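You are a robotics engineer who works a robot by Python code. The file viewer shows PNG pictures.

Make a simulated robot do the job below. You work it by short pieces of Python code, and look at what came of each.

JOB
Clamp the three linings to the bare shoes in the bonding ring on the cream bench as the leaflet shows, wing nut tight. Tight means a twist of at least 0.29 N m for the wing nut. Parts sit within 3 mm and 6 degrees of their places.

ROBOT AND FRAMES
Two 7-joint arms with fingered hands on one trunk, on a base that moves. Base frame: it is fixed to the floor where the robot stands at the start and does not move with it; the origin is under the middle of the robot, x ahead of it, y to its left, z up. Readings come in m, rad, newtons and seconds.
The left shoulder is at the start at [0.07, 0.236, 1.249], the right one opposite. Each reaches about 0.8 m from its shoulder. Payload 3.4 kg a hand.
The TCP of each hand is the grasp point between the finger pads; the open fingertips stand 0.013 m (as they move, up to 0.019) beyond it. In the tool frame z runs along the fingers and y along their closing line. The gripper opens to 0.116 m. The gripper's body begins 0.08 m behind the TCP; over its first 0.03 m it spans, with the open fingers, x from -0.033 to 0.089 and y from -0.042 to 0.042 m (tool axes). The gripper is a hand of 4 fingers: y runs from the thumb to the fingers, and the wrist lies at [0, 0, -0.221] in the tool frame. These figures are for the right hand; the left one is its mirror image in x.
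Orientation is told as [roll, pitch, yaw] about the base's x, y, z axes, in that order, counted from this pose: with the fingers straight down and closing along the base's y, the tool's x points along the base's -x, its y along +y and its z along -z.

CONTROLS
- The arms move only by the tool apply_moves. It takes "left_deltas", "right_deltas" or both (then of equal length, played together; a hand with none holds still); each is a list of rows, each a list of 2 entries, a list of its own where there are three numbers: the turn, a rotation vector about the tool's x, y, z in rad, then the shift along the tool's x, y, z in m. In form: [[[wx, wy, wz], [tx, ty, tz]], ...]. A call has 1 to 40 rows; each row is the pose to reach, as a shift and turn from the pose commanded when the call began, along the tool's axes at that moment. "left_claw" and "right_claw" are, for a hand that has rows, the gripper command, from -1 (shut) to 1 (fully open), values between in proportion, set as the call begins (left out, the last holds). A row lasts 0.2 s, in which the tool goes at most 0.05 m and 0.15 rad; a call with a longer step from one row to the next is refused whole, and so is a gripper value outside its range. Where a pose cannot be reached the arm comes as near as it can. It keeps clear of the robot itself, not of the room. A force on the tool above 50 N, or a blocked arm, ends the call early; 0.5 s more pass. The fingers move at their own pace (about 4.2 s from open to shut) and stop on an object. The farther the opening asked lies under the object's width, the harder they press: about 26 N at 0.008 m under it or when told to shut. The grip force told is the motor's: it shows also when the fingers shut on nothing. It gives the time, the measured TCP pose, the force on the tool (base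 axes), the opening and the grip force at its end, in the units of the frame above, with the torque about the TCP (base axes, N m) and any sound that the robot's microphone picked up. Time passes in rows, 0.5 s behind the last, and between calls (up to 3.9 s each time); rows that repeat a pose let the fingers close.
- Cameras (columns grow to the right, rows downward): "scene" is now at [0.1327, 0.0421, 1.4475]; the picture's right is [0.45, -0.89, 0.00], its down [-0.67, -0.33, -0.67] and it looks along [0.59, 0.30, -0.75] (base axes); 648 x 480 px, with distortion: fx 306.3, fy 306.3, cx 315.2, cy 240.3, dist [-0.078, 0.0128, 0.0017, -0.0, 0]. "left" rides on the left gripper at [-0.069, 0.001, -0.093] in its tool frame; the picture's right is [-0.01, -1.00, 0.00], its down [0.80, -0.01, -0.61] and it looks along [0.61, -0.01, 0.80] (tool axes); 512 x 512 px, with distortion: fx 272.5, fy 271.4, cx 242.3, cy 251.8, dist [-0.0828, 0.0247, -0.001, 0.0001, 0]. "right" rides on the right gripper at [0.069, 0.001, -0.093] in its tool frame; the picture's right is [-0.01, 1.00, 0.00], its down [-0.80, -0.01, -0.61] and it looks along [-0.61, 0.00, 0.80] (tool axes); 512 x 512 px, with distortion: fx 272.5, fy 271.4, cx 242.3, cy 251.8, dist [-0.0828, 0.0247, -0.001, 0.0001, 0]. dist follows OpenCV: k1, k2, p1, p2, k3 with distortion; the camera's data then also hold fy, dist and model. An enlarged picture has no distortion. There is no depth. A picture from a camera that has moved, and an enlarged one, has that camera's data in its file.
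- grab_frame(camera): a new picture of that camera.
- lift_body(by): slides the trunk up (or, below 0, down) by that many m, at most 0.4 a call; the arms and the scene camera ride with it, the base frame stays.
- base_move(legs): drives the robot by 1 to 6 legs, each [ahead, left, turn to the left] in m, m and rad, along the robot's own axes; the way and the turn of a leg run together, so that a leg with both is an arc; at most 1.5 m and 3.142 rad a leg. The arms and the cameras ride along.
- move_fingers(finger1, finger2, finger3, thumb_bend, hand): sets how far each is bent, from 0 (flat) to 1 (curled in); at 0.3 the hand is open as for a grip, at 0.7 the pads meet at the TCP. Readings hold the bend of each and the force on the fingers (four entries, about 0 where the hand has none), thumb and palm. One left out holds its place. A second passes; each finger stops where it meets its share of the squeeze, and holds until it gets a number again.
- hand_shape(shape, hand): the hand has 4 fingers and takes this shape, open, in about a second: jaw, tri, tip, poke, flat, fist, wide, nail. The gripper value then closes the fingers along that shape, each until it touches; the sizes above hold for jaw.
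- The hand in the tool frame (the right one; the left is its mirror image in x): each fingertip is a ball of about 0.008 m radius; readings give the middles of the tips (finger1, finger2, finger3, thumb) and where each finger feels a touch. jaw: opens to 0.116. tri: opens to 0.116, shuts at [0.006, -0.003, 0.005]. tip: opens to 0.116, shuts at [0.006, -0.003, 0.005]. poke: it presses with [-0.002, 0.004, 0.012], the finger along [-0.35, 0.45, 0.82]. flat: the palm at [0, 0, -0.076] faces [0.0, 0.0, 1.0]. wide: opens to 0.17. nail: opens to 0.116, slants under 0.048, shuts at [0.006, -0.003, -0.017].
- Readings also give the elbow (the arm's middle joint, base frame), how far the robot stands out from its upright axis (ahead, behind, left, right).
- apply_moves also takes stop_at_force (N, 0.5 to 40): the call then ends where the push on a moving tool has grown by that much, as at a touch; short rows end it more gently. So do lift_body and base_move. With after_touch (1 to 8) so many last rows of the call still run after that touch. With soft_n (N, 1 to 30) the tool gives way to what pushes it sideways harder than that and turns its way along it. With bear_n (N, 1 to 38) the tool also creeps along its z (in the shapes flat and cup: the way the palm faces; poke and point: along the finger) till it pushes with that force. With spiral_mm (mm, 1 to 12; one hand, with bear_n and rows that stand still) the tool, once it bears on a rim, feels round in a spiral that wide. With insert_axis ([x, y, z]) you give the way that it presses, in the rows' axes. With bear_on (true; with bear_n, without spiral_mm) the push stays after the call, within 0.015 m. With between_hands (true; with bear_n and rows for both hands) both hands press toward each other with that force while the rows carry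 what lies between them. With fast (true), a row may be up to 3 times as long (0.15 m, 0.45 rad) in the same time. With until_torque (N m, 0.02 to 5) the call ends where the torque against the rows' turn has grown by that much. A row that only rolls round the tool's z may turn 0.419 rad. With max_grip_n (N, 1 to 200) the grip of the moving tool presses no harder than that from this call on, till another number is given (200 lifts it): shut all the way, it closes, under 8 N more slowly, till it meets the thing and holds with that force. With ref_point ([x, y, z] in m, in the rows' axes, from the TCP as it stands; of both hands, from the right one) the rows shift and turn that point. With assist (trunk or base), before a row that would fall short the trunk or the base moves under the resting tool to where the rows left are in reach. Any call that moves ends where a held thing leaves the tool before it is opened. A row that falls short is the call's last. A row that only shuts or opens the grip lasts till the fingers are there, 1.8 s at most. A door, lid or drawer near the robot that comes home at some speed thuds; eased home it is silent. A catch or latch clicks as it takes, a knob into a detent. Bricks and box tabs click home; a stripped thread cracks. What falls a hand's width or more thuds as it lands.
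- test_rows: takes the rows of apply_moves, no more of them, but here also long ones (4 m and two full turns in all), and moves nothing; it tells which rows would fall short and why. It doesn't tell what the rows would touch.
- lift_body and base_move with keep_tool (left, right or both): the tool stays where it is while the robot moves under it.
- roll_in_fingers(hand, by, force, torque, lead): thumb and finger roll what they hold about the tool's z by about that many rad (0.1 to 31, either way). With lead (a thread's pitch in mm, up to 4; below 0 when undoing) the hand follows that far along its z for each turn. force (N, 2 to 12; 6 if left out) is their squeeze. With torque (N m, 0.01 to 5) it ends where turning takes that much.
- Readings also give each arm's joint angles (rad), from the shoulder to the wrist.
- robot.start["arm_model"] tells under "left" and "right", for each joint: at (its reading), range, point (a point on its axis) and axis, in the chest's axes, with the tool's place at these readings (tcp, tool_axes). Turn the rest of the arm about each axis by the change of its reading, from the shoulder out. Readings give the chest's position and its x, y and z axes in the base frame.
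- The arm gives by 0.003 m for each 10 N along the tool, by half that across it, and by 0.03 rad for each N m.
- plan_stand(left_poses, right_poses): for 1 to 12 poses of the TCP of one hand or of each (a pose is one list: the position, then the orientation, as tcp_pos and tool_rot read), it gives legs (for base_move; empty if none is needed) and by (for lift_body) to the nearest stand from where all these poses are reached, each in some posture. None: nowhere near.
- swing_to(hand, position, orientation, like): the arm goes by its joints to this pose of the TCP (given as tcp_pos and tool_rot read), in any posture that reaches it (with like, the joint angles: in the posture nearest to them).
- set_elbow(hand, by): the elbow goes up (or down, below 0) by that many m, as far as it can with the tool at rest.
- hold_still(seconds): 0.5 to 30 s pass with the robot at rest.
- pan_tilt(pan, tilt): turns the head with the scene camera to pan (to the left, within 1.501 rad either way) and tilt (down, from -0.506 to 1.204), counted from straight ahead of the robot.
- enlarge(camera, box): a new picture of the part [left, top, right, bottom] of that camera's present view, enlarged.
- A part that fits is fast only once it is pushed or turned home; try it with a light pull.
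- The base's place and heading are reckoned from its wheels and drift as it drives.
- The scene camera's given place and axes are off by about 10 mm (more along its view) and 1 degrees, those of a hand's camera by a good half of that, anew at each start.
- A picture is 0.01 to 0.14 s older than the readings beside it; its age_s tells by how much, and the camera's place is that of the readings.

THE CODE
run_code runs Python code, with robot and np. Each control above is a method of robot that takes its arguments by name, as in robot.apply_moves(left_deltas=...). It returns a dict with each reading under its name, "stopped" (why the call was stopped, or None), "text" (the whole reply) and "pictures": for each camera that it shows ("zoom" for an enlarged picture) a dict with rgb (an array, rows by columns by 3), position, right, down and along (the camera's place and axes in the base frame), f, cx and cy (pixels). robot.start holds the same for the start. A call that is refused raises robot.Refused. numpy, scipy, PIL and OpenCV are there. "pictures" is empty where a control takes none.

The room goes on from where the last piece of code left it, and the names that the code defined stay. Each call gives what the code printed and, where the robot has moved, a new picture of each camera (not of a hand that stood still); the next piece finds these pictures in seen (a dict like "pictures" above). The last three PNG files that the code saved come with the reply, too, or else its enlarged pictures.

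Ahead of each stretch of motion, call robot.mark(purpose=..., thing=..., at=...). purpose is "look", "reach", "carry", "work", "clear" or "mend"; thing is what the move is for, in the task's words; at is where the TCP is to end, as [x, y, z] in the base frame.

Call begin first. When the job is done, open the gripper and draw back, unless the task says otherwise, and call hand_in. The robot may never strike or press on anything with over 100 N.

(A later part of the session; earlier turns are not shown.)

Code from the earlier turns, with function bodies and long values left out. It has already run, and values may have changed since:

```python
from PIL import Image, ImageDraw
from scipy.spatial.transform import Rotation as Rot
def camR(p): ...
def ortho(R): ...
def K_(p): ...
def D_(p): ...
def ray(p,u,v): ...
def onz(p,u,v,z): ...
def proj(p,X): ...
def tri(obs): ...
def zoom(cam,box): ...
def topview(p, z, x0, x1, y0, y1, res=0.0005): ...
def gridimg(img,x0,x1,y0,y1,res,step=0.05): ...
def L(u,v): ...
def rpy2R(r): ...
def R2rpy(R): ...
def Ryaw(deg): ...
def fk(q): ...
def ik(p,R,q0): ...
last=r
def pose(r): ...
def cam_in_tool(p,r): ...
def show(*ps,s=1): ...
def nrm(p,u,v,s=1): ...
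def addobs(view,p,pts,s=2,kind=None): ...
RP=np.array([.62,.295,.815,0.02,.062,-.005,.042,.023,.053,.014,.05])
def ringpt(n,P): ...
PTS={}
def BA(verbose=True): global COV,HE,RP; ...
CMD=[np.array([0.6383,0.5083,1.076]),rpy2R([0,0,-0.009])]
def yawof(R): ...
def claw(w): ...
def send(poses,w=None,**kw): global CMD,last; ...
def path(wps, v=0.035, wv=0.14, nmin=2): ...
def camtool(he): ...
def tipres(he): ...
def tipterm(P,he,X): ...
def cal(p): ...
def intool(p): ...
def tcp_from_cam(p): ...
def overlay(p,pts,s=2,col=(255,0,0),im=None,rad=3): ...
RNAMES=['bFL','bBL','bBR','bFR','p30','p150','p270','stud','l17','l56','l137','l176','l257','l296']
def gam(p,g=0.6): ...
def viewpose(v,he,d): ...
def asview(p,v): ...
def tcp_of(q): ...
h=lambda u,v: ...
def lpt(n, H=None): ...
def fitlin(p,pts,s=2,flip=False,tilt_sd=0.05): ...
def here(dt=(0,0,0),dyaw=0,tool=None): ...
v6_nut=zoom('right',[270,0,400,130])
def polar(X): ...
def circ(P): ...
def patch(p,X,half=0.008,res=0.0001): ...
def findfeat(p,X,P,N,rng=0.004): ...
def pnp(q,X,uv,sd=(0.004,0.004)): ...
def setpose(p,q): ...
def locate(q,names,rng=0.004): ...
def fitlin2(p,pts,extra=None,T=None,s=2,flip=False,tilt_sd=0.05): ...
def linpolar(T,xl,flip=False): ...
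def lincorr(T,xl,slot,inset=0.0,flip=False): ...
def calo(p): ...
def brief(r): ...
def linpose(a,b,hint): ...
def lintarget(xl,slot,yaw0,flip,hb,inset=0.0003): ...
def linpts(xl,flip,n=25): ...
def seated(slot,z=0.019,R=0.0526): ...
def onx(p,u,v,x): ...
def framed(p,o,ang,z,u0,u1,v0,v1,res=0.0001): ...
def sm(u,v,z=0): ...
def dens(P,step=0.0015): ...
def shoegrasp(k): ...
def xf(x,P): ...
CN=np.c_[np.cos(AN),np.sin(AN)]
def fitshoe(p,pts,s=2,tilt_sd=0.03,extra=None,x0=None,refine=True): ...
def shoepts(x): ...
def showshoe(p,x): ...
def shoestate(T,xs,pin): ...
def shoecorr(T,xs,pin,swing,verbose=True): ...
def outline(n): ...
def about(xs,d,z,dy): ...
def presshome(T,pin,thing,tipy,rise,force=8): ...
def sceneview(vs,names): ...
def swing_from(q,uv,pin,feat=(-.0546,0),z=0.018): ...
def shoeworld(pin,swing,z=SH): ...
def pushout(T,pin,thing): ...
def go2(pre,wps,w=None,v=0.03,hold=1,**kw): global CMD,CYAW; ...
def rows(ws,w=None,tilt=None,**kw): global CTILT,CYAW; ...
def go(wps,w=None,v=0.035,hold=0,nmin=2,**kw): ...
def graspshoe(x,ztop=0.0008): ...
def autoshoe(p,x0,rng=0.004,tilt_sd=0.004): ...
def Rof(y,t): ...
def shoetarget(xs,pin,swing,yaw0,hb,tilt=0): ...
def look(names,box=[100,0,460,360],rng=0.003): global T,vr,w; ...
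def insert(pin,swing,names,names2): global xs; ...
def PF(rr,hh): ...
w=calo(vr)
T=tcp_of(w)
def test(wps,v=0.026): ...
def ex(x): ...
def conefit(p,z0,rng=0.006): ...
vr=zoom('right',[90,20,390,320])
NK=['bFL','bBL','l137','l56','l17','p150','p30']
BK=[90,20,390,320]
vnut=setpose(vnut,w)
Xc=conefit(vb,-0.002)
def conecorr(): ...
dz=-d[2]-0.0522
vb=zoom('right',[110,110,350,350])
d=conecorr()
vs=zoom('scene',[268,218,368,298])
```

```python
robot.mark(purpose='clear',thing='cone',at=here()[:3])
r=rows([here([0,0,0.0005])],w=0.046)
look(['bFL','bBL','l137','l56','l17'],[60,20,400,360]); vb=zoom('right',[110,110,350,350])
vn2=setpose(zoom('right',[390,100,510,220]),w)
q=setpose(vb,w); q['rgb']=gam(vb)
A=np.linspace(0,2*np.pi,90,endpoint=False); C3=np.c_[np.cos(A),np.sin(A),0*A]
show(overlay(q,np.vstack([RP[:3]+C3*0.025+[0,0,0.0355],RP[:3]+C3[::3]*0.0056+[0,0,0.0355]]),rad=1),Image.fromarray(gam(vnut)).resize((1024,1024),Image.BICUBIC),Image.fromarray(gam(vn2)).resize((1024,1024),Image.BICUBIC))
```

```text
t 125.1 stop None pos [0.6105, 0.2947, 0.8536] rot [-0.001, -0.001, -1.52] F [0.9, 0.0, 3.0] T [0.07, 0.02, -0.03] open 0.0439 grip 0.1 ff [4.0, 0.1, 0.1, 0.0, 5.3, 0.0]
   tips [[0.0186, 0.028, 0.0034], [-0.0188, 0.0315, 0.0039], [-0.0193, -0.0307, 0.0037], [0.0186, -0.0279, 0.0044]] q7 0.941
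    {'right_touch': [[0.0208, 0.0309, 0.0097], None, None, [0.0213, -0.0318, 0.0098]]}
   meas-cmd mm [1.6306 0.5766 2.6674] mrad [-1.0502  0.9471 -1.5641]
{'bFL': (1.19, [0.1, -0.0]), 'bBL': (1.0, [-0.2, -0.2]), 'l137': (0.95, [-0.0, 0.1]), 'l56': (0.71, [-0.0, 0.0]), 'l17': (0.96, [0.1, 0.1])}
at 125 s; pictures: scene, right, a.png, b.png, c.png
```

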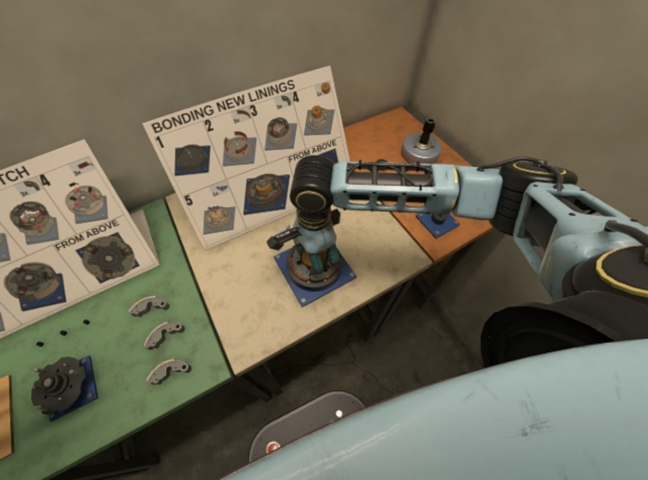

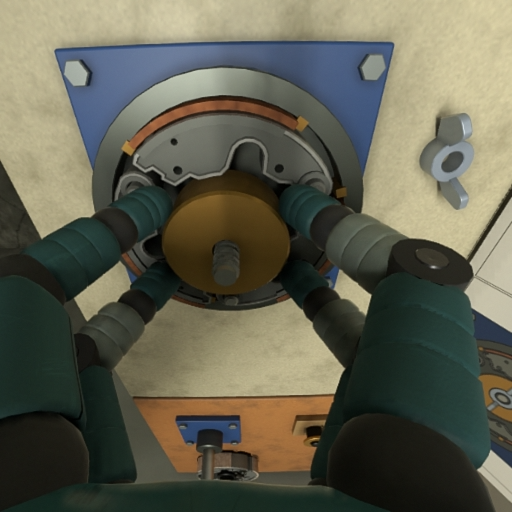

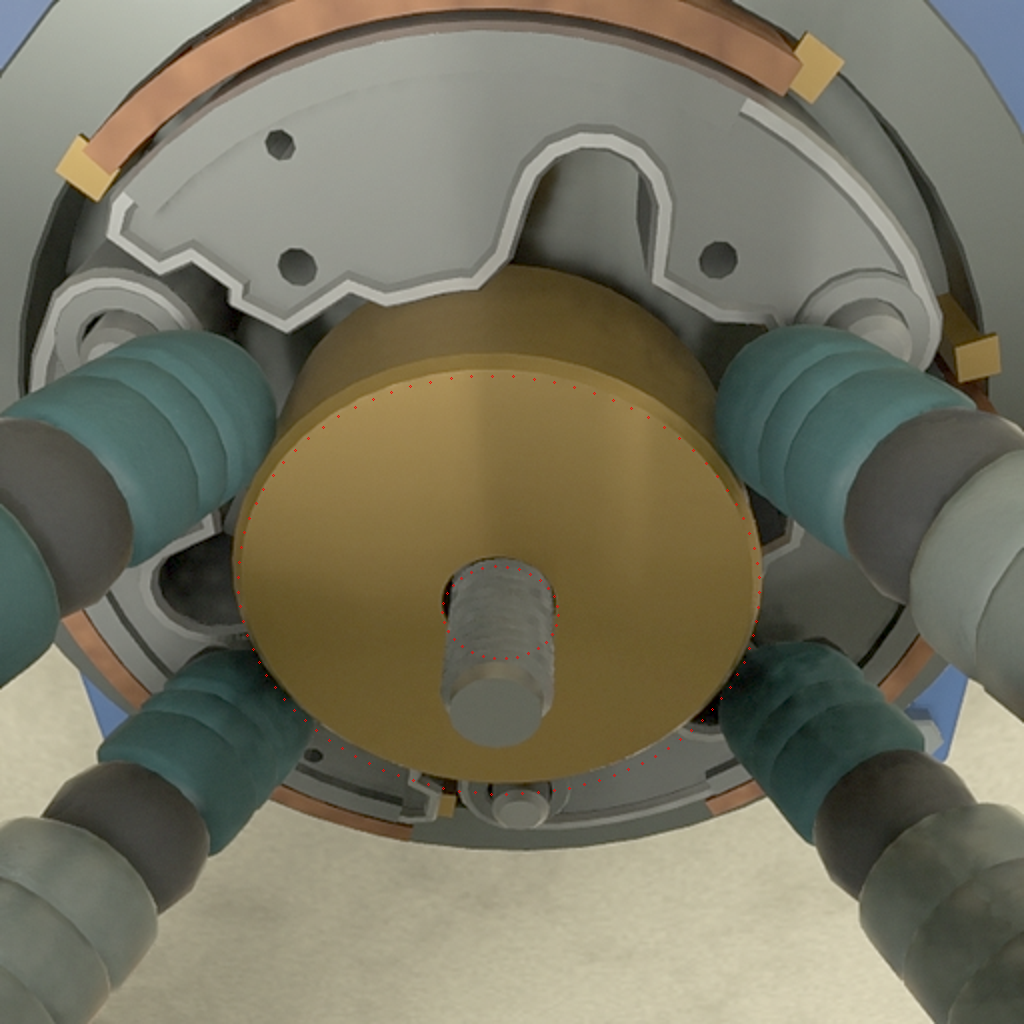

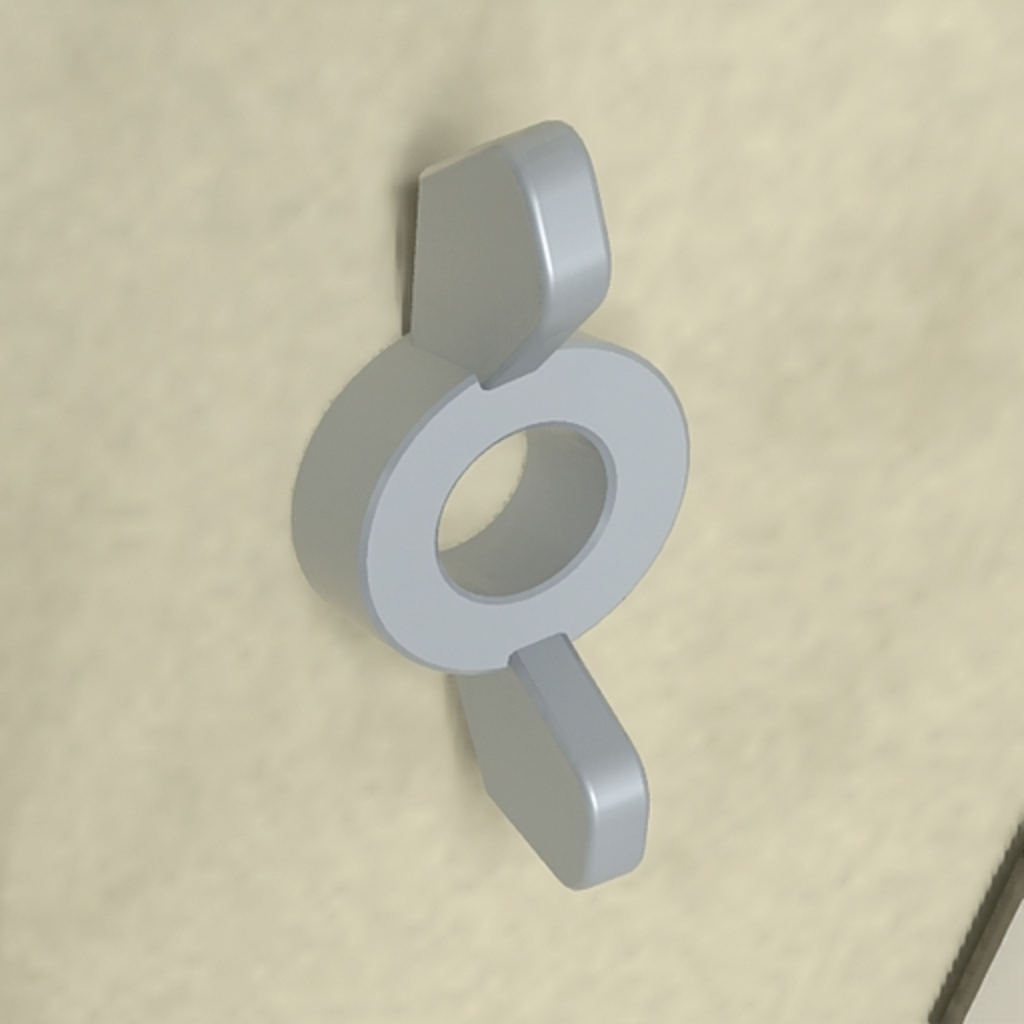

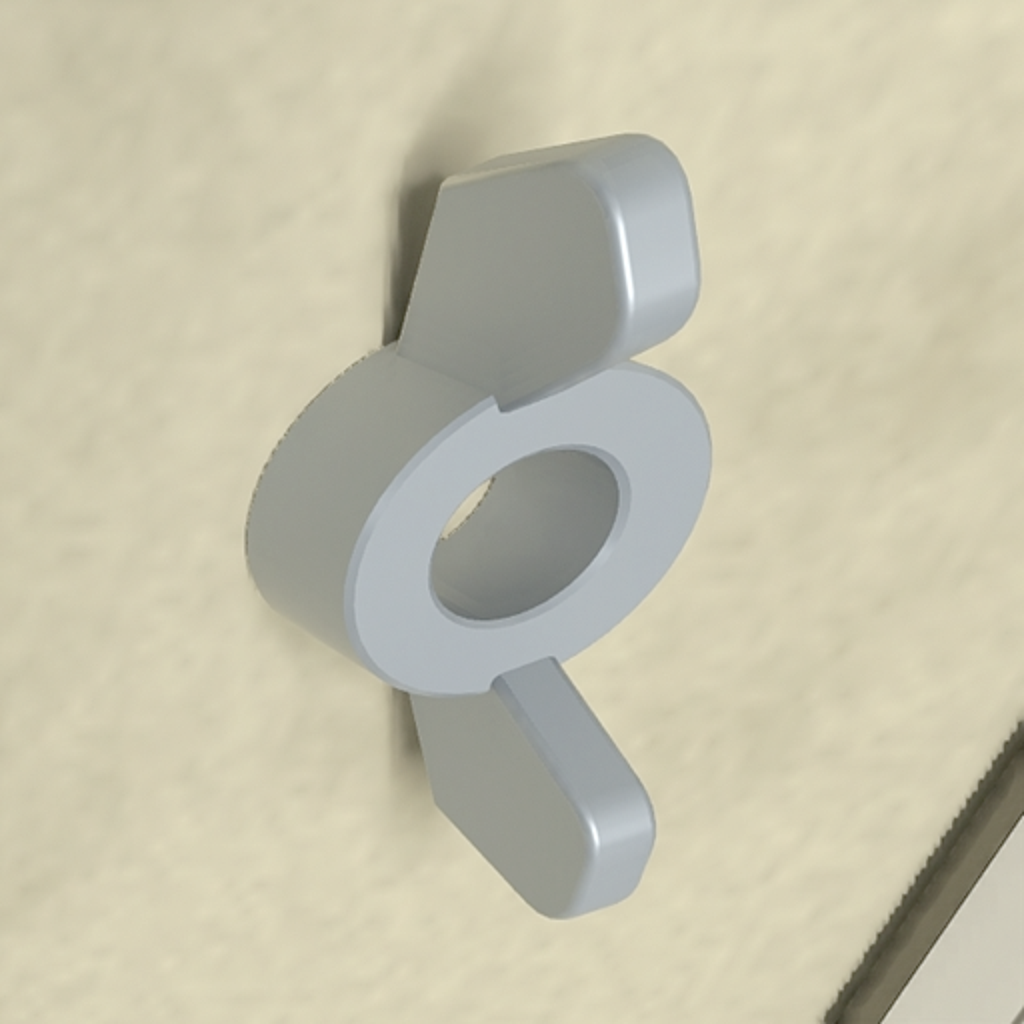

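```python
N0=PTS['nut']; print(N0,tri([(vnut,*h(525,513)),(vn2,*h(530,537)),(asview(v6_nut,'r6'),*h(553,325))]))
zt=N0[2]
a=onz(vn2,*h(500,412),zt); b=onz(vn2,*h(493,680),zt); c=onz(vn2,*h(556,657),zt); cen=onz(vn2,*h(530,538),zt)
print(a,b,c,cen,np.degrees(np.arctan2((a-b)[1],(a-b)[0])),np.linalg.norm(b-c))
pv=asview(v6_nut,'r6'); a=onz(pv,*h(447,175),zt); b=onz(pv,*h(650,470),zt); angN=np.arctan2((a-b)[1],(a-b)[0]); print(np.degrees(angN))
ex_=np.array([np.cos(angN),np.sin(angN),0]); ny=np.array([-ex_[1],ex_[0],0])
for uv in [(398,355),(442,186),(560,160),(605,190),(630,300),(600,365),(503,410),(410,697),(435,803),(545,910),(590,880),(592,830),(495,685)]:
    o,dd=ray(vn2,*h(*uv)); X=o+dd*((cen+ny*0.002-o)@ny)/(dd@ny); print(uv,round((X-cen)@ex_*1e3,1),round((X[2]-zt)*1e3,1))
show(framed(pv,N0,angN,zt,-0.03,0.03,-0.02,0.02,0.00006))
```

```text
[0.7221 0.3226 0.8106] (array([0.7219, 0.3226, 0.8109]), [0.00011167192475151036, 6.461985705095542e-05, 4.9485310125176554e-05])
[0.7164 0.3299 0.8106] [0.7249 0.3132 0.8106] [0.7283 0.3149 0.8106] [0.7224 0.3224 0.8106] 116.93490793116875 0.003773188795401918
117.28653344722225
(398, 355) 10.4 -10.1
(442, 186) 22.2 -5.6
(560, 160) 25.5 4.9
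(605, 190) 24.6 8.5
(630, 300) 19.0 10.9
(600, 365) 14.8 8.8
(503, 410) 9.7 0.5
(410, 697) -14.7 -9.1
(435, 803) -22.2 -6.2
(545, 910) -24.8 5.9
(590, 880) -20.0 10.1
(592, 830) -16.1 10.0
(495, 685) -9.7 0.2
at 125 s; pictures: a.png
```

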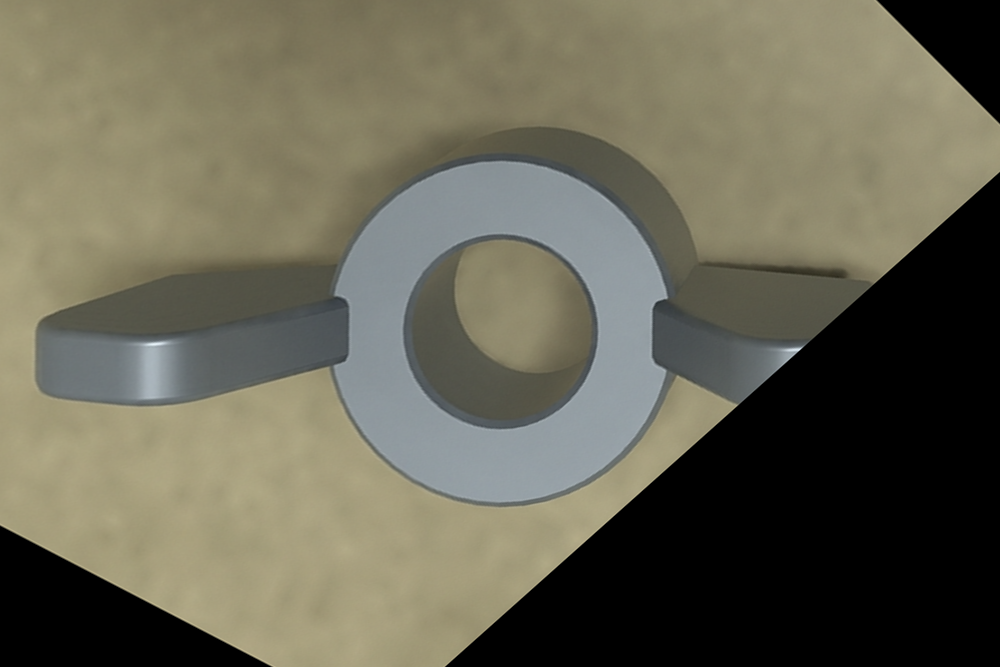

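```python
yN=np.degrees(angN)-180
robot.mark(purpose='reach',thing='wing nut',at=[N0[0],N0[1],0.818])
r=go2([here([0,0,0.006]),here([0,0,0.02])],[[0.622,0.297,0.893,-84],[0.70,0.317,0.885,-66],[N0[0],N0[1]+0.001,0.85,yN]],v=0.026,hold=0)
def nutfit(p,z0,rng=0.006,c0=(0,0),zr=0.008):
    q=intool(p); F,s=findfeat(q,np.array([c0[0],c0[1],z0]),CN*0.00585,CN,rng); return F,s
vb=zoom('right',[150,120,310,280]); F,s=nutfit(vb,last['right_tcp_pos'][2]-N0[2]); print(F,s)
assert np.abs(F[:2]).max()<0.005 and s>0.5
a=here(tool=[F[0]*.8,F[1]*.8,0])
r=go([[a[0],a[1],a[2]-0.012,a[3]],[a[0],a[1],0.8188,a[3]]],v=0.009,w=0.018)
vb=zoom('right',[140,150,320,330]); show(gam(vb),s=2)
F,s=nutfit(vb,last['right_tcp_pos'][2]-N0[2]); print(F,s)
```

```text
t 127.5 stop None pos [0.7239, 0.3262, 0.8514] rot [-0.005, -0.002, -1.095] F [0.0, -0.1, -1.3] T [0.02, -0.02, -0.01] open 0.0459 grip 0.0 ff [0.0, 0.0, 0.0, 0.1, 0.0, 0.1]
   tips [[0.0191, 0.031, 0.0043], [-0.0191, 0.0293, 0.005], [-0.0193, -0.0307, 0.0037], [0.0192, -0.0313, 0.0046]] q7 0.279
   meas-cmd mm [1.7864 2.6206 1.4   ] mrad [-4.0689  3.5276 -0.4485]
[-0.0016 -0.003   0.0408] 0.8960846623579019
t 129.0 stop None pos [0.7212, 0.3216, 0.8185] rot [-0.003, -0.003, -1.095] F [-0.2, -0.3, -0.2] T [0.0, -0.02, 0.03] open 0.0194 grip 0.1 ff [0.0, 0.1, 0.1, 0.1, 0.1, 0.0]
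   tips [[0.0186, 0.017, 0.0039], [-0.0193, 0.0173, 0.0043], [-0.0189, -0.0171, 0.0037], [0.0182, -0.017, 0.0033]] q7 0.253
   meas-cmd mm [ 0.6326  0.2584 -0.3   ] mrad [-4.0412  1.2917 -0.448 ]
[ 0.     -0.0008  0.0079] 0.8109394290994156
at 129 s; pictures: scene, right, a.png
```

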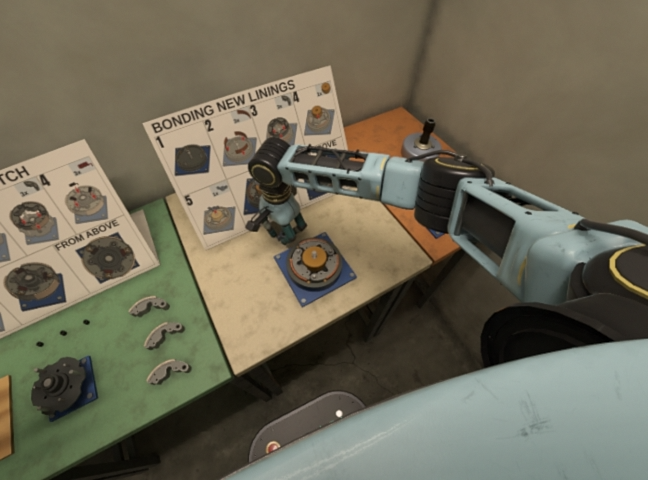

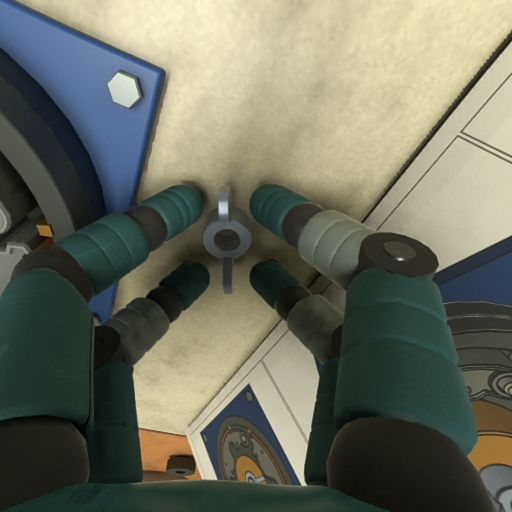

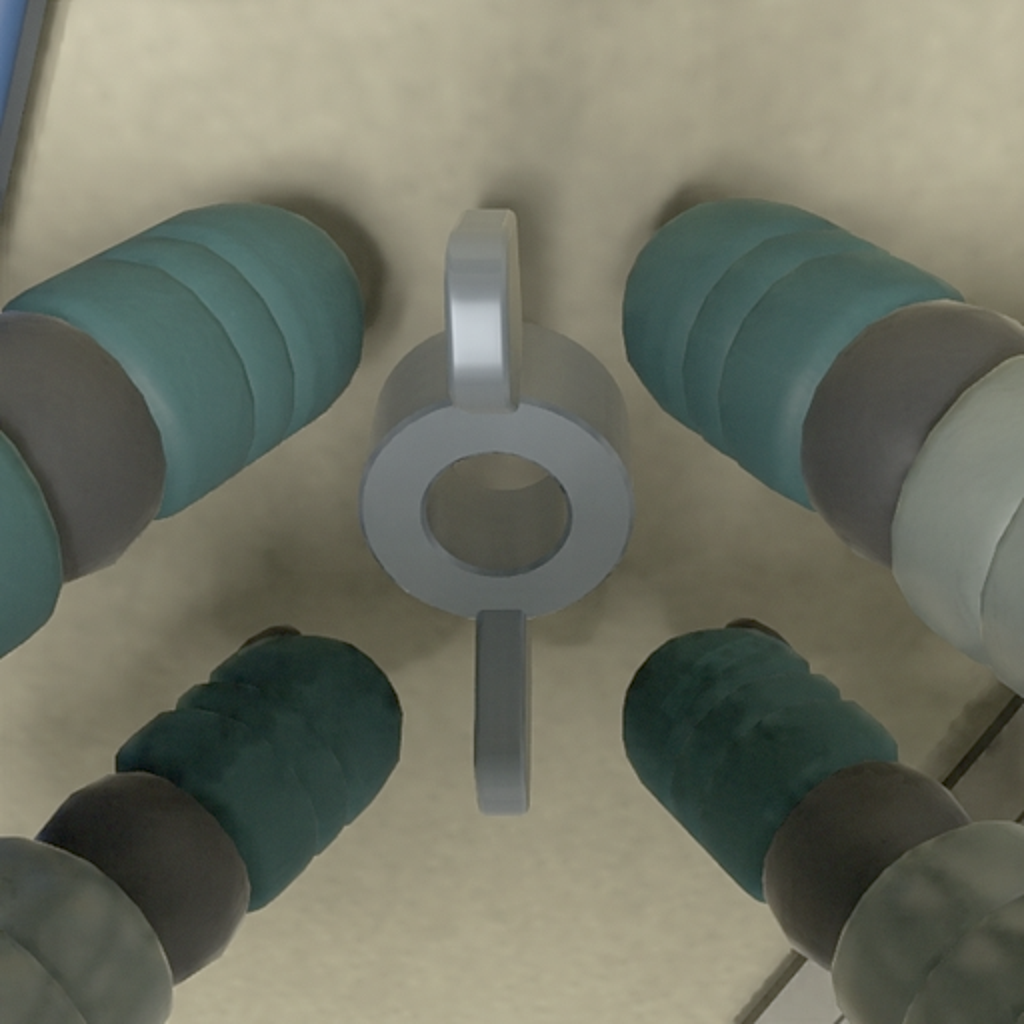

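```python
q=intool(vb); print('hub dia at assumed depth',np.linalg.norm(onz(q,*h(360,510),F[2])-onz(q,*h(634,510),F[2])))
r=go([here(tool=[0,-0.0004,0])],w=0,hold=4,max_grip_n=10)
vb=zoom('right',[140,150,320,330]); show(gam(vb),s=2)
F,s=nutfit(vb,0.0075); print(F,s)
```

```text
hub dia at assumed depth 0.02100968582496337
t 131.4 stop None pos [0.7212, 0.3215, 0.8185] rot [-0.003, -0.003, -1.095] F [-0.25, 0.19, -0.13] T [0.04, 0.0, 0.01] open 0.0019 grip 10.0 ff [8.2, 9.0, 9.0, 0.1, 8.1, 0.0]
   tips [[0.0188, 0.0077, 0.0046], [-0.0187, 0.0062, 0.0043], [-0.0192, -0.0074, 0.0054], [0.0193, -0.0064, 0.0042]] q7 0.253
    {'right_touch': [[0.0184, 0.002, 0.004], [-0.0188, 0.0018, 0.0051], [-0.0187, -0.0016, 0.005], [0.0184, -0.0015, 0.0035]]}
   meas-cmd mm [ 0.9881  0.3418 -0.3   ] mrad [-4.0412  1.2917 -0.448 ]
[ 0.0001 -0.0001  0.0075] 0.7571599354193005
at 131 s; pictures: scene, right, a.png
```

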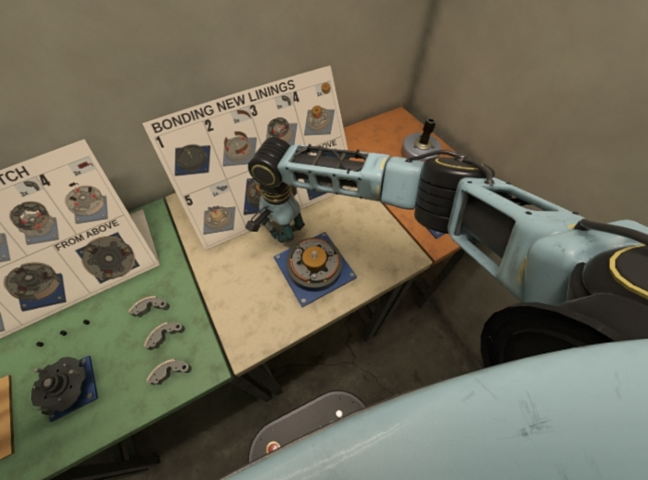

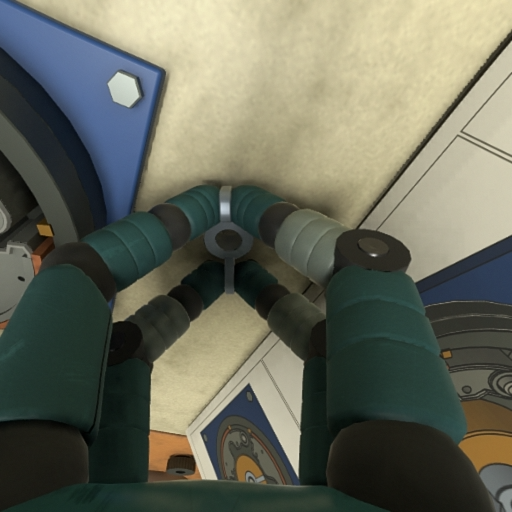

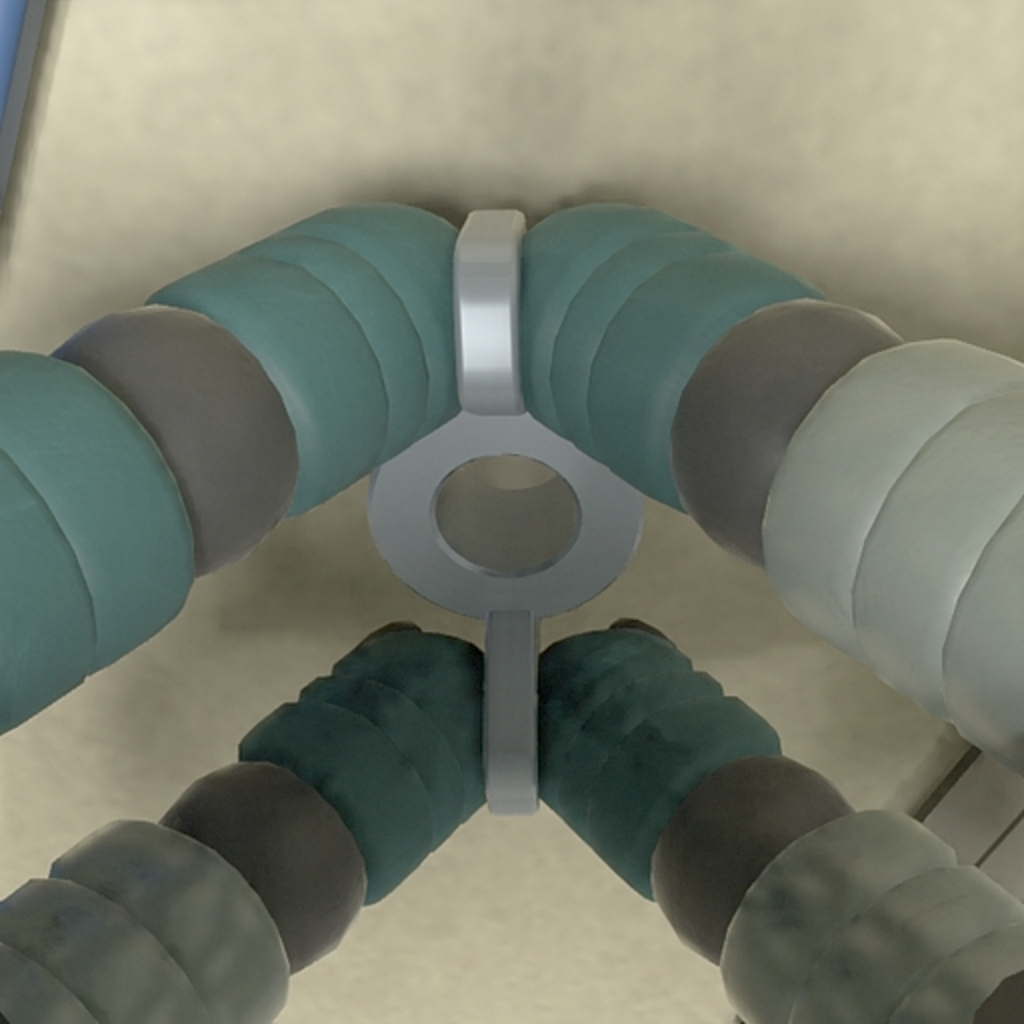

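```python
robot.mark(purpose='carry',thing='wing nut onto the stud',at=[RP[0],RP[1],0.887])
r=go2([here([0,0,0.005])],[[0.712,0.320,0.865,-45],[0.665,0.308,0.903,25],[RP[0]+0.004,RP[1]+0.001,0.905,108],[RP[0],RP[1],0.894,114]],v=0.022)
vb=zoom('right',[140,150,320,330]); vs=zoom('scene',[268,218,368,298]); vr=zoom('right',[70,0,410,340])
w=calo(vr); w['rgb']=gam(vr)
show(overlay(w,[ringpt(n,RP) for n in RNAMES]),Image.fromarray(gam(vb)).resize((1024,1024),Image.BICUBIC),Image.fromarray(gam(vs)).resize((1296,962),Image.BICUBIC))
print(r["right joints allow a turn about the tool's z of"])
```

```text
t 136.9 stop None pos [0.6109, 0.2944, 0.8959] rot [0.004, 0.006, 1.989] F [0.2, 0.4, -0.5] T [-0.01, -0.01, 0.01] open 0.0019 grip 10.3 ff [8.2, 9.0, 9.0, 0.1, 8.2, 0.1]
   tips [[0.0188, 0.0077, 0.0046], [-0.0187, 0.0062, 0.0043], [-0.0192, -0.0074, 0.0054], [0.0193, -0.0064, 0.0042]] q7 -2.47
    {'right_touch': [[0.0197, 0.0011, 0.0042], [-0.0192, 0.0019, 0.0048], [-0.0189, -0.0015, 0.005], [0.0189, -0.0021, 0.0047]]}
   meas-cmd mm [0.8047 0.0674 1.9   ] mrad [-7.1078  1.2162 -0.6873]
[5.934, -0.524]
at 137 s; pictures: scene, right, a.png, b.png, c.png
```

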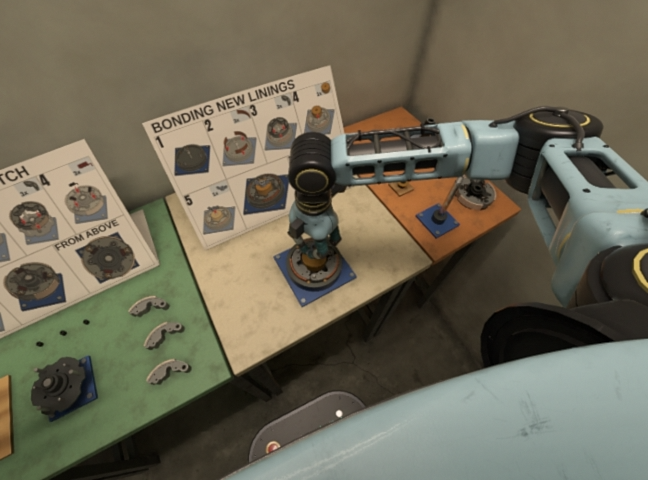

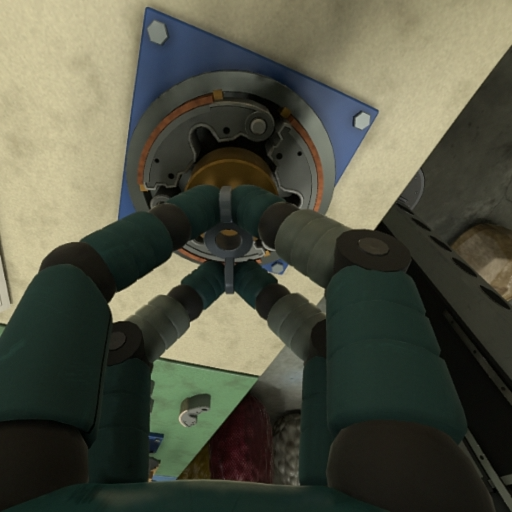

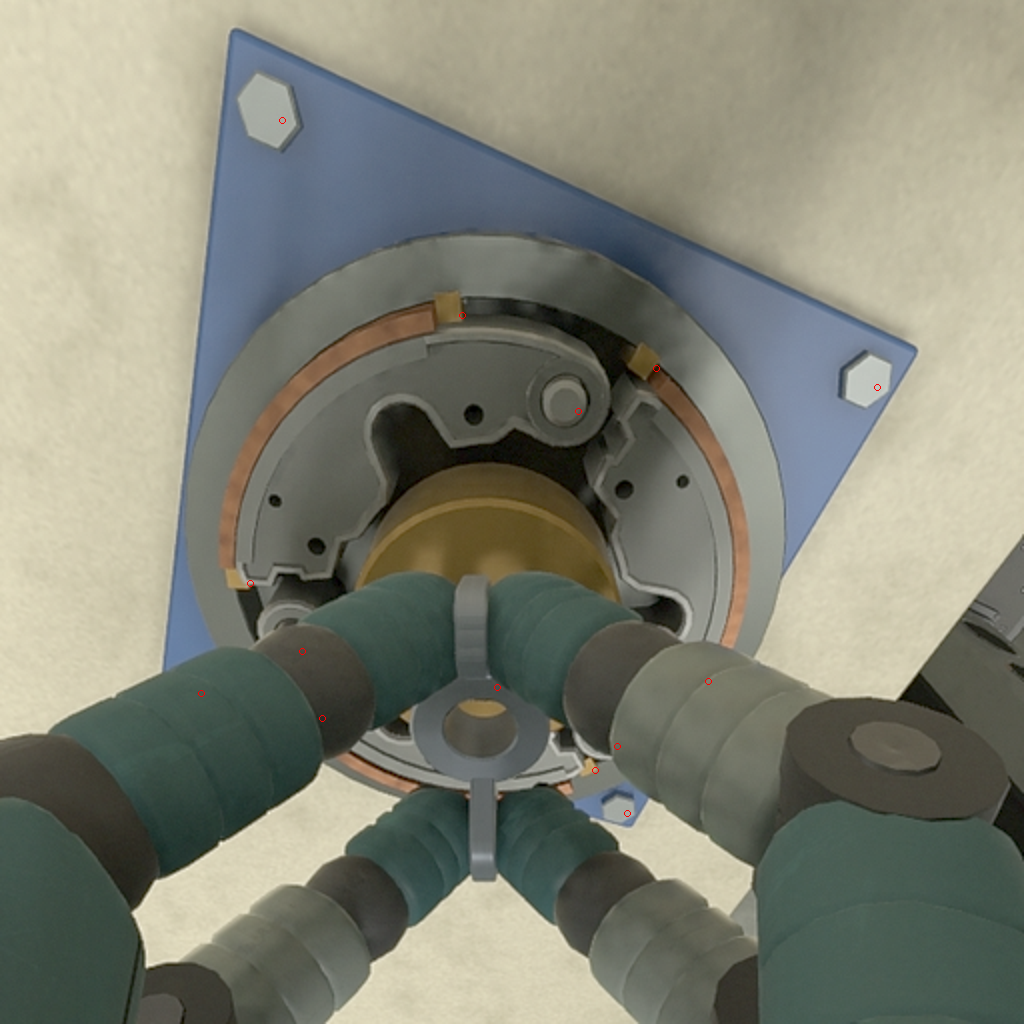

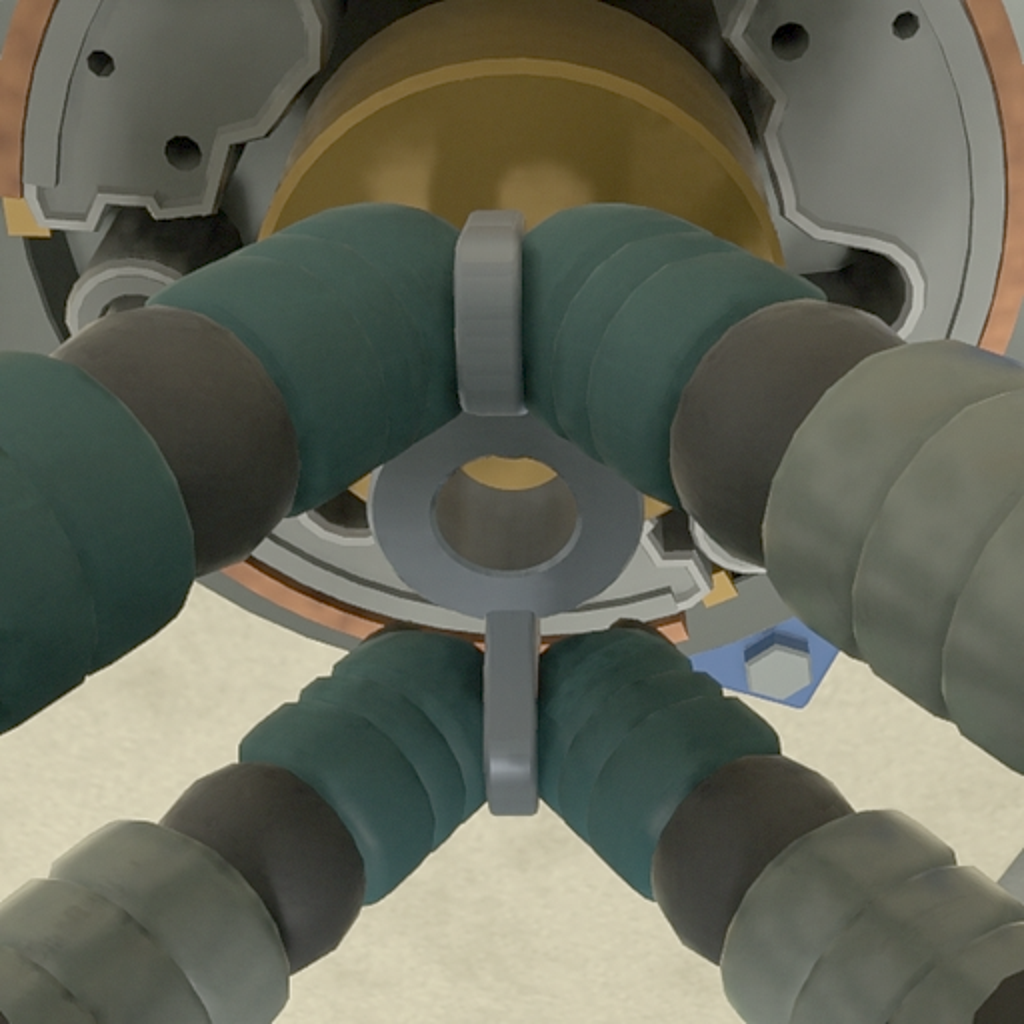

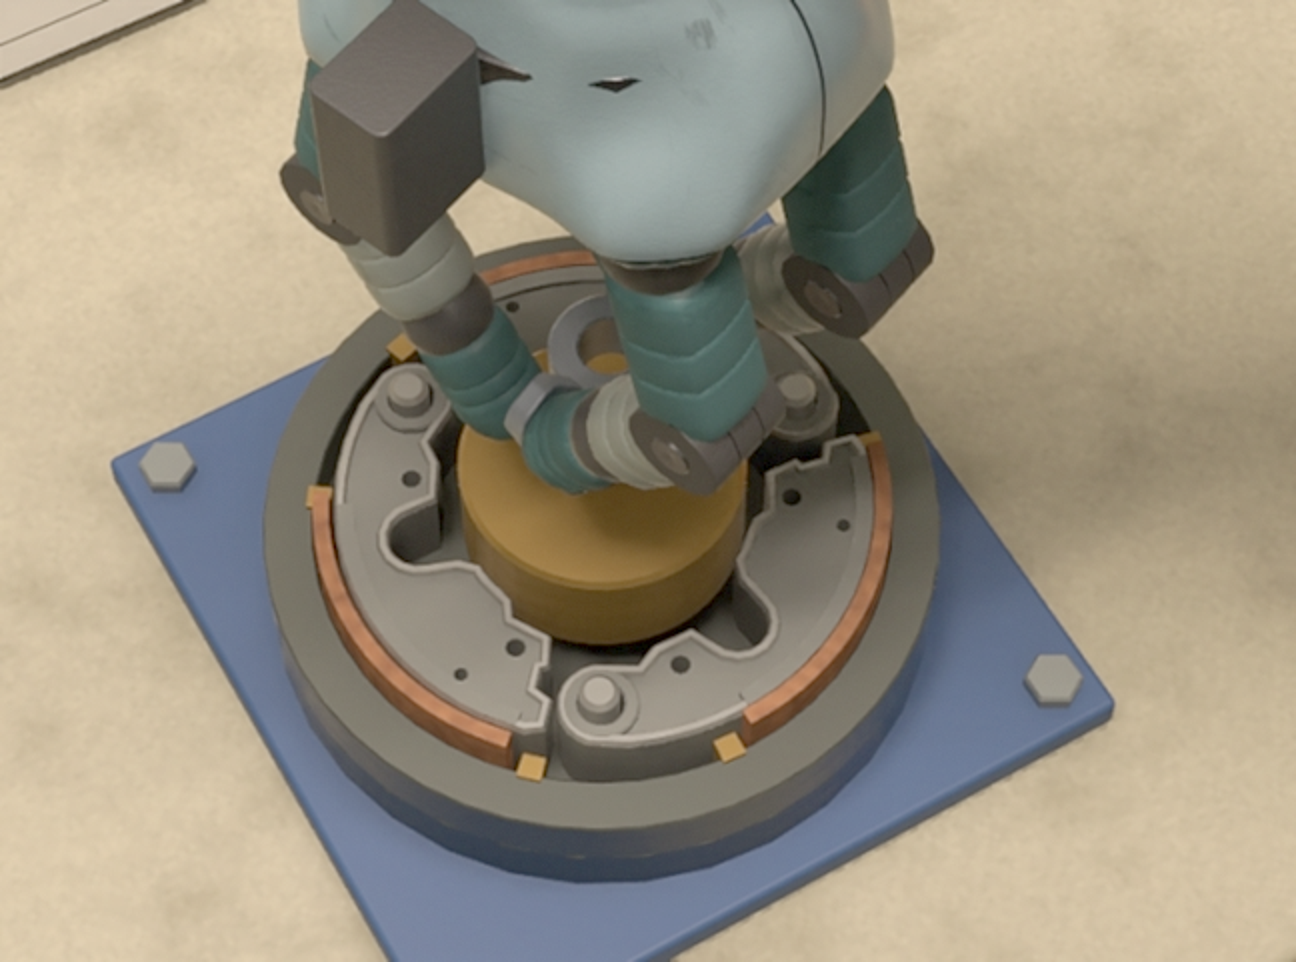

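```python
import inspect
T=look(['bBR','bFR','l296','l257','p270','bFL'],box=[70,0,410,340],rng=0.004)
print(T[0], Rot.from_matrix(T[1]@CMD[1].T).as_rotvec())
print('OFF new',T[0]-tcp_of(cal(vr))[0], 'RP',RP)
vs=zoom('scene',[268,218,368,298])
pts=[ringpt(n,RP) for n in RNAMES]
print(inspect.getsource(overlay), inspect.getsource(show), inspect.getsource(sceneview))
show(overlay(w,pts),gam(vs))
```

```text
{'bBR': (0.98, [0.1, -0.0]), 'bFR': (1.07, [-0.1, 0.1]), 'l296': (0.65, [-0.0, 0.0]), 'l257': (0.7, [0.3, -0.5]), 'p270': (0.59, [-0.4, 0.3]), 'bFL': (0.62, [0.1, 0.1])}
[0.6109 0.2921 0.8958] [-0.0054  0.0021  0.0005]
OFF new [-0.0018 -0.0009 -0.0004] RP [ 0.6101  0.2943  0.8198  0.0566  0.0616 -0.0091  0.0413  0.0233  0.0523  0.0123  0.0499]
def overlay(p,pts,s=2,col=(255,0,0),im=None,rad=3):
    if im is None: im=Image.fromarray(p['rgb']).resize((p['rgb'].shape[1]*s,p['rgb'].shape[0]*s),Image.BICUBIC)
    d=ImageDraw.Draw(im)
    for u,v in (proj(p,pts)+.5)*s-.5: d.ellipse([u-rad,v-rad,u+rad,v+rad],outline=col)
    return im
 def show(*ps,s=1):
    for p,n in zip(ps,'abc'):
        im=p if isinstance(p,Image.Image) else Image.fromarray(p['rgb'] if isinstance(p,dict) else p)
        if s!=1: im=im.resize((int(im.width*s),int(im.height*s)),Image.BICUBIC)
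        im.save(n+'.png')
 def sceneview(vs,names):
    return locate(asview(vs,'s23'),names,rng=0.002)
at 137 s; pictures: a.png, b.png
```

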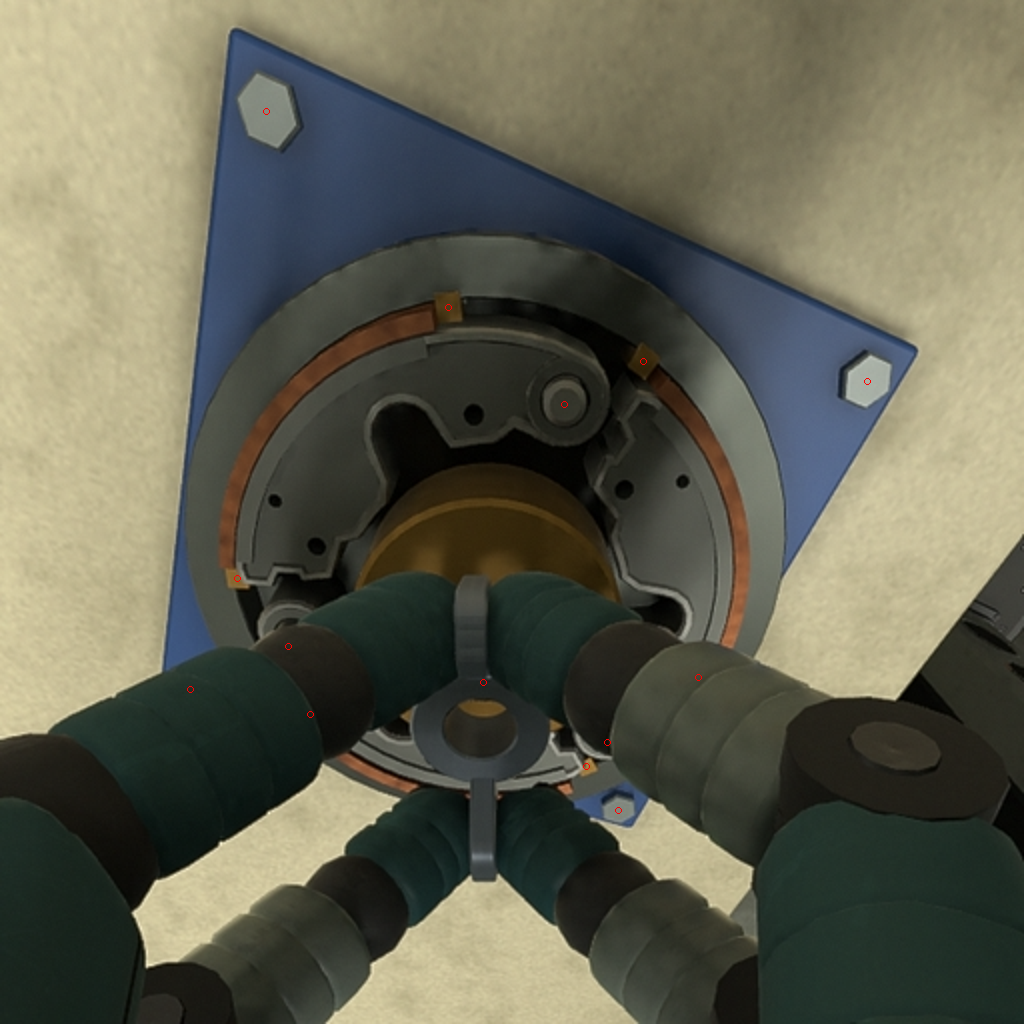

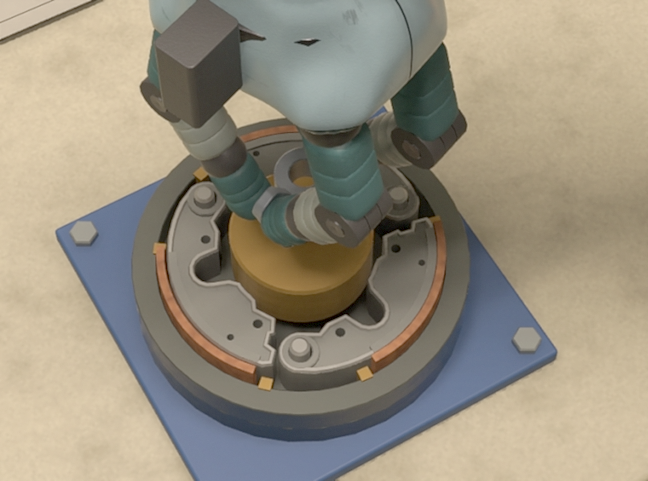

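```python
ws=sceneview(vs,['bFL','bBL','bFR','l176','l137','l257','l296','p270','p150','l17'][:0]+['bFL','bFR','l176','l137','p150'][:0]+[n for n in RNAMES if n not in ('stud',)])
for n in RNAMES: print(n, proj(ws,[ringpt(n,RP)]))
```

```text
{'bFL': (0.06, [-1.0, 3.1]), 'bBL': (0.66, [0.3, 0.1]), 'bBR': (0.13, [-3.5, 0.4]), 'bFR': (0.67, [0.1, -0.1]), 'p30': (0.52, [0.1, 0.0]), 'p150': (0.8, [0.1, -0.1]), 'p270': (0.45, [0.2, -0.0]), 'l17': (0.75, [-0.1, -0.5]), 'l56': (0.68, [0.3, 0.0]), 'l137': (1.0, [0.0, 0.0]), 'l176': (0.97, [0.2, -0.1]), 'l257': (0.4, [-1.1, 0.1]), 'l296': (0.2, [4.7, -3.4])}
bFL [[235.4372 494.1209]]
bBL [[ 83.1393 230.871 ]]
bBR [[358.2624  97.8374]]
bFR [[526.6078 337.5547]]
p30 [[203.6781 192.8048]]
p150 [[299.056  344.9196]]
p270 [[397.1782 193.0888]]
stud [[299.2043 205.1895]]
l17 [[200.5786 172.8975]]
l56 [[159.3128 247.8883]]
l137 [[265.3091 382.889 ]]
l176 [[364.3878 372.7805]]
l257 [[434.8155 220.915 ]]
l296 [[377.3002 155.9501]]
at 137 s; pictures: none, as the robot has not moved
```

```python
ws=sceneview(vs,['bBL','bFR','p30','p150','p270','l17','l56','l137','l176'])
a=np.linspace(0,2*np.pi,24,endpoint=False); C=np.c_[np.cos(a),np.sin(a),0*a]
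hub=T[0]+T[1]@np.array([0.0001,-0.0001,0.0075])
im=overlay(ws,np.r_[hub+C*0.0058,hub+C*0.0105],s=6,rad=2)
st=np.array([RP[0],RP[1],hub[2]])
im=overlay(ws,np.r_[st+C*0.0058,st+C*0.0105],s=6,rad=2,im=im,col=(0,255,0))
show(im.crop((230*6,110*6,370*6,250*6)))
```

```text
{'bBL': (0.66, [0.1, 0.2]), 'bFR': (0.67, [-0.1, 0.1]), 'p30': (0.52, [-0.0, 0.0]), 'p150': (0.8, [-0.0, -0.1]), 'p270': (0.45, [0.1, 0.1]), 'l17': (0.75, [-0.2, -0.4]), 'l56': (0.68, [0.2, 0.1]), 'l137': (1.0, [-0.1, -0.0]), 'l176': (0.97, [0.1, -0.0])}
at 137 s; pictures: a.png
```

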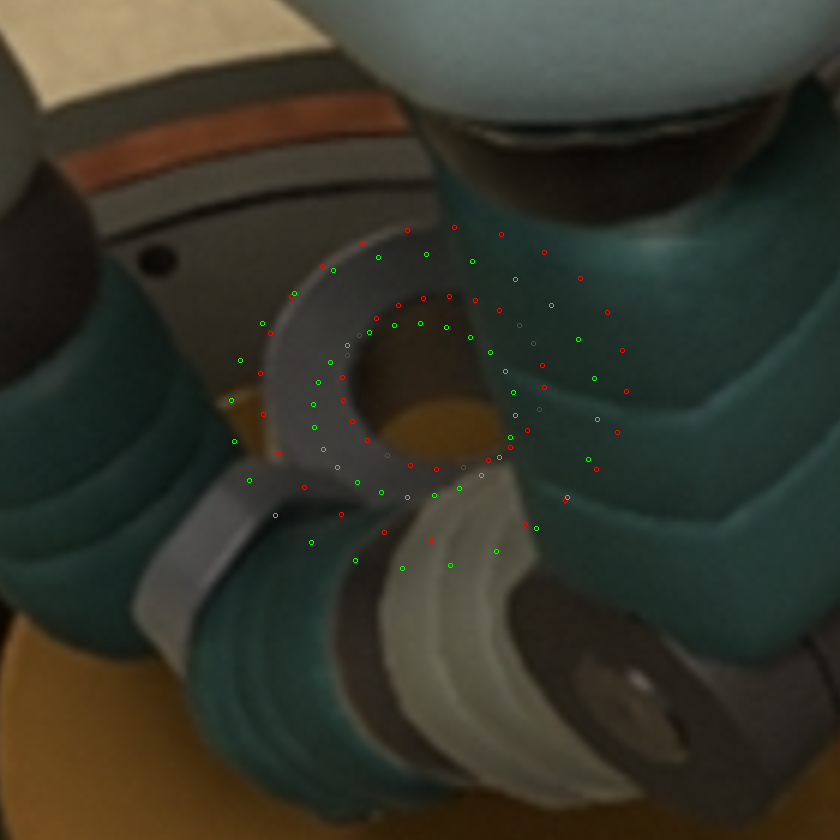

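```python
OFF=T[0]-tcp_of(cal(vr))[0]
robot.mark(purpose="carry",thing="wing nut",at=[0.6101,0.2943,0.887])
p0=CMD[0].copy()
d=np.array([-0.0007,0.0019,0])
r=rows([list(p0+d*0.6+[0,0,-0.002])+[114],list(p0+d+[0,0,-0.004])+[114],list(p0+d+[0,0,-0.006])+[114]],stop_at_force=4)
T=look(['bBR','bFR','l296','l257','p270','bFL'],box=[70,0,410,340],rng=0.003)
print(T[0]-np.r_[RP[:2],0], Rot.from_matrix(T[1]@CMD[1].T).as_rotvec())
show(overlay(w,pts))
```

```text
t 138.1 stop None pos [0.6111, 0.2973, 0.8875] rot [0.003, 0.006, 1.987] F [0.1, -0.2, -1.0] T [0.02, -0.03, -0.02] open 0.0019 grip 10.0 ff [8.3, 9.1, 9.0, 0.0, 8.1, 0.1]
   tips [[0.0188, 0.0077, 0.0046], [-0.0187, 0.0062, 0.0043], [-0.0192, -0.0074, 0.0054], [0.0193, -0.0064, 0.0042]] q7 -2.463
    {'right_touch': [[0.0196, 0.0019, 0.0044], [-0.0186, 0.0019, 0.0049], [-0.0187, -0.0014, 0.005], [0.0192, -0.0023, 0.0045]]}
   meas-cmd mm [ 1.7047  1.0674 -0.5   ] mrad [-6.7011  0.3092 -2.6843]
{'bBR': (0.96, [0.2, -0.1]), 'bFR': (1.06, [0.1, -0.1]), 'l296': (0.88, [-0.0, 0.2]), 'l257': (0.83, [-0.1, -0.1]), 'p270': (0.57, [-0.1, 0.1]), 'bFL': (0.6, [0.0, 0.1])}
[0.0012 0.0012 0.8887] [-0.0045  0.0012 -0.0016]
at 138 s; pictures: scene, right, a.png
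```

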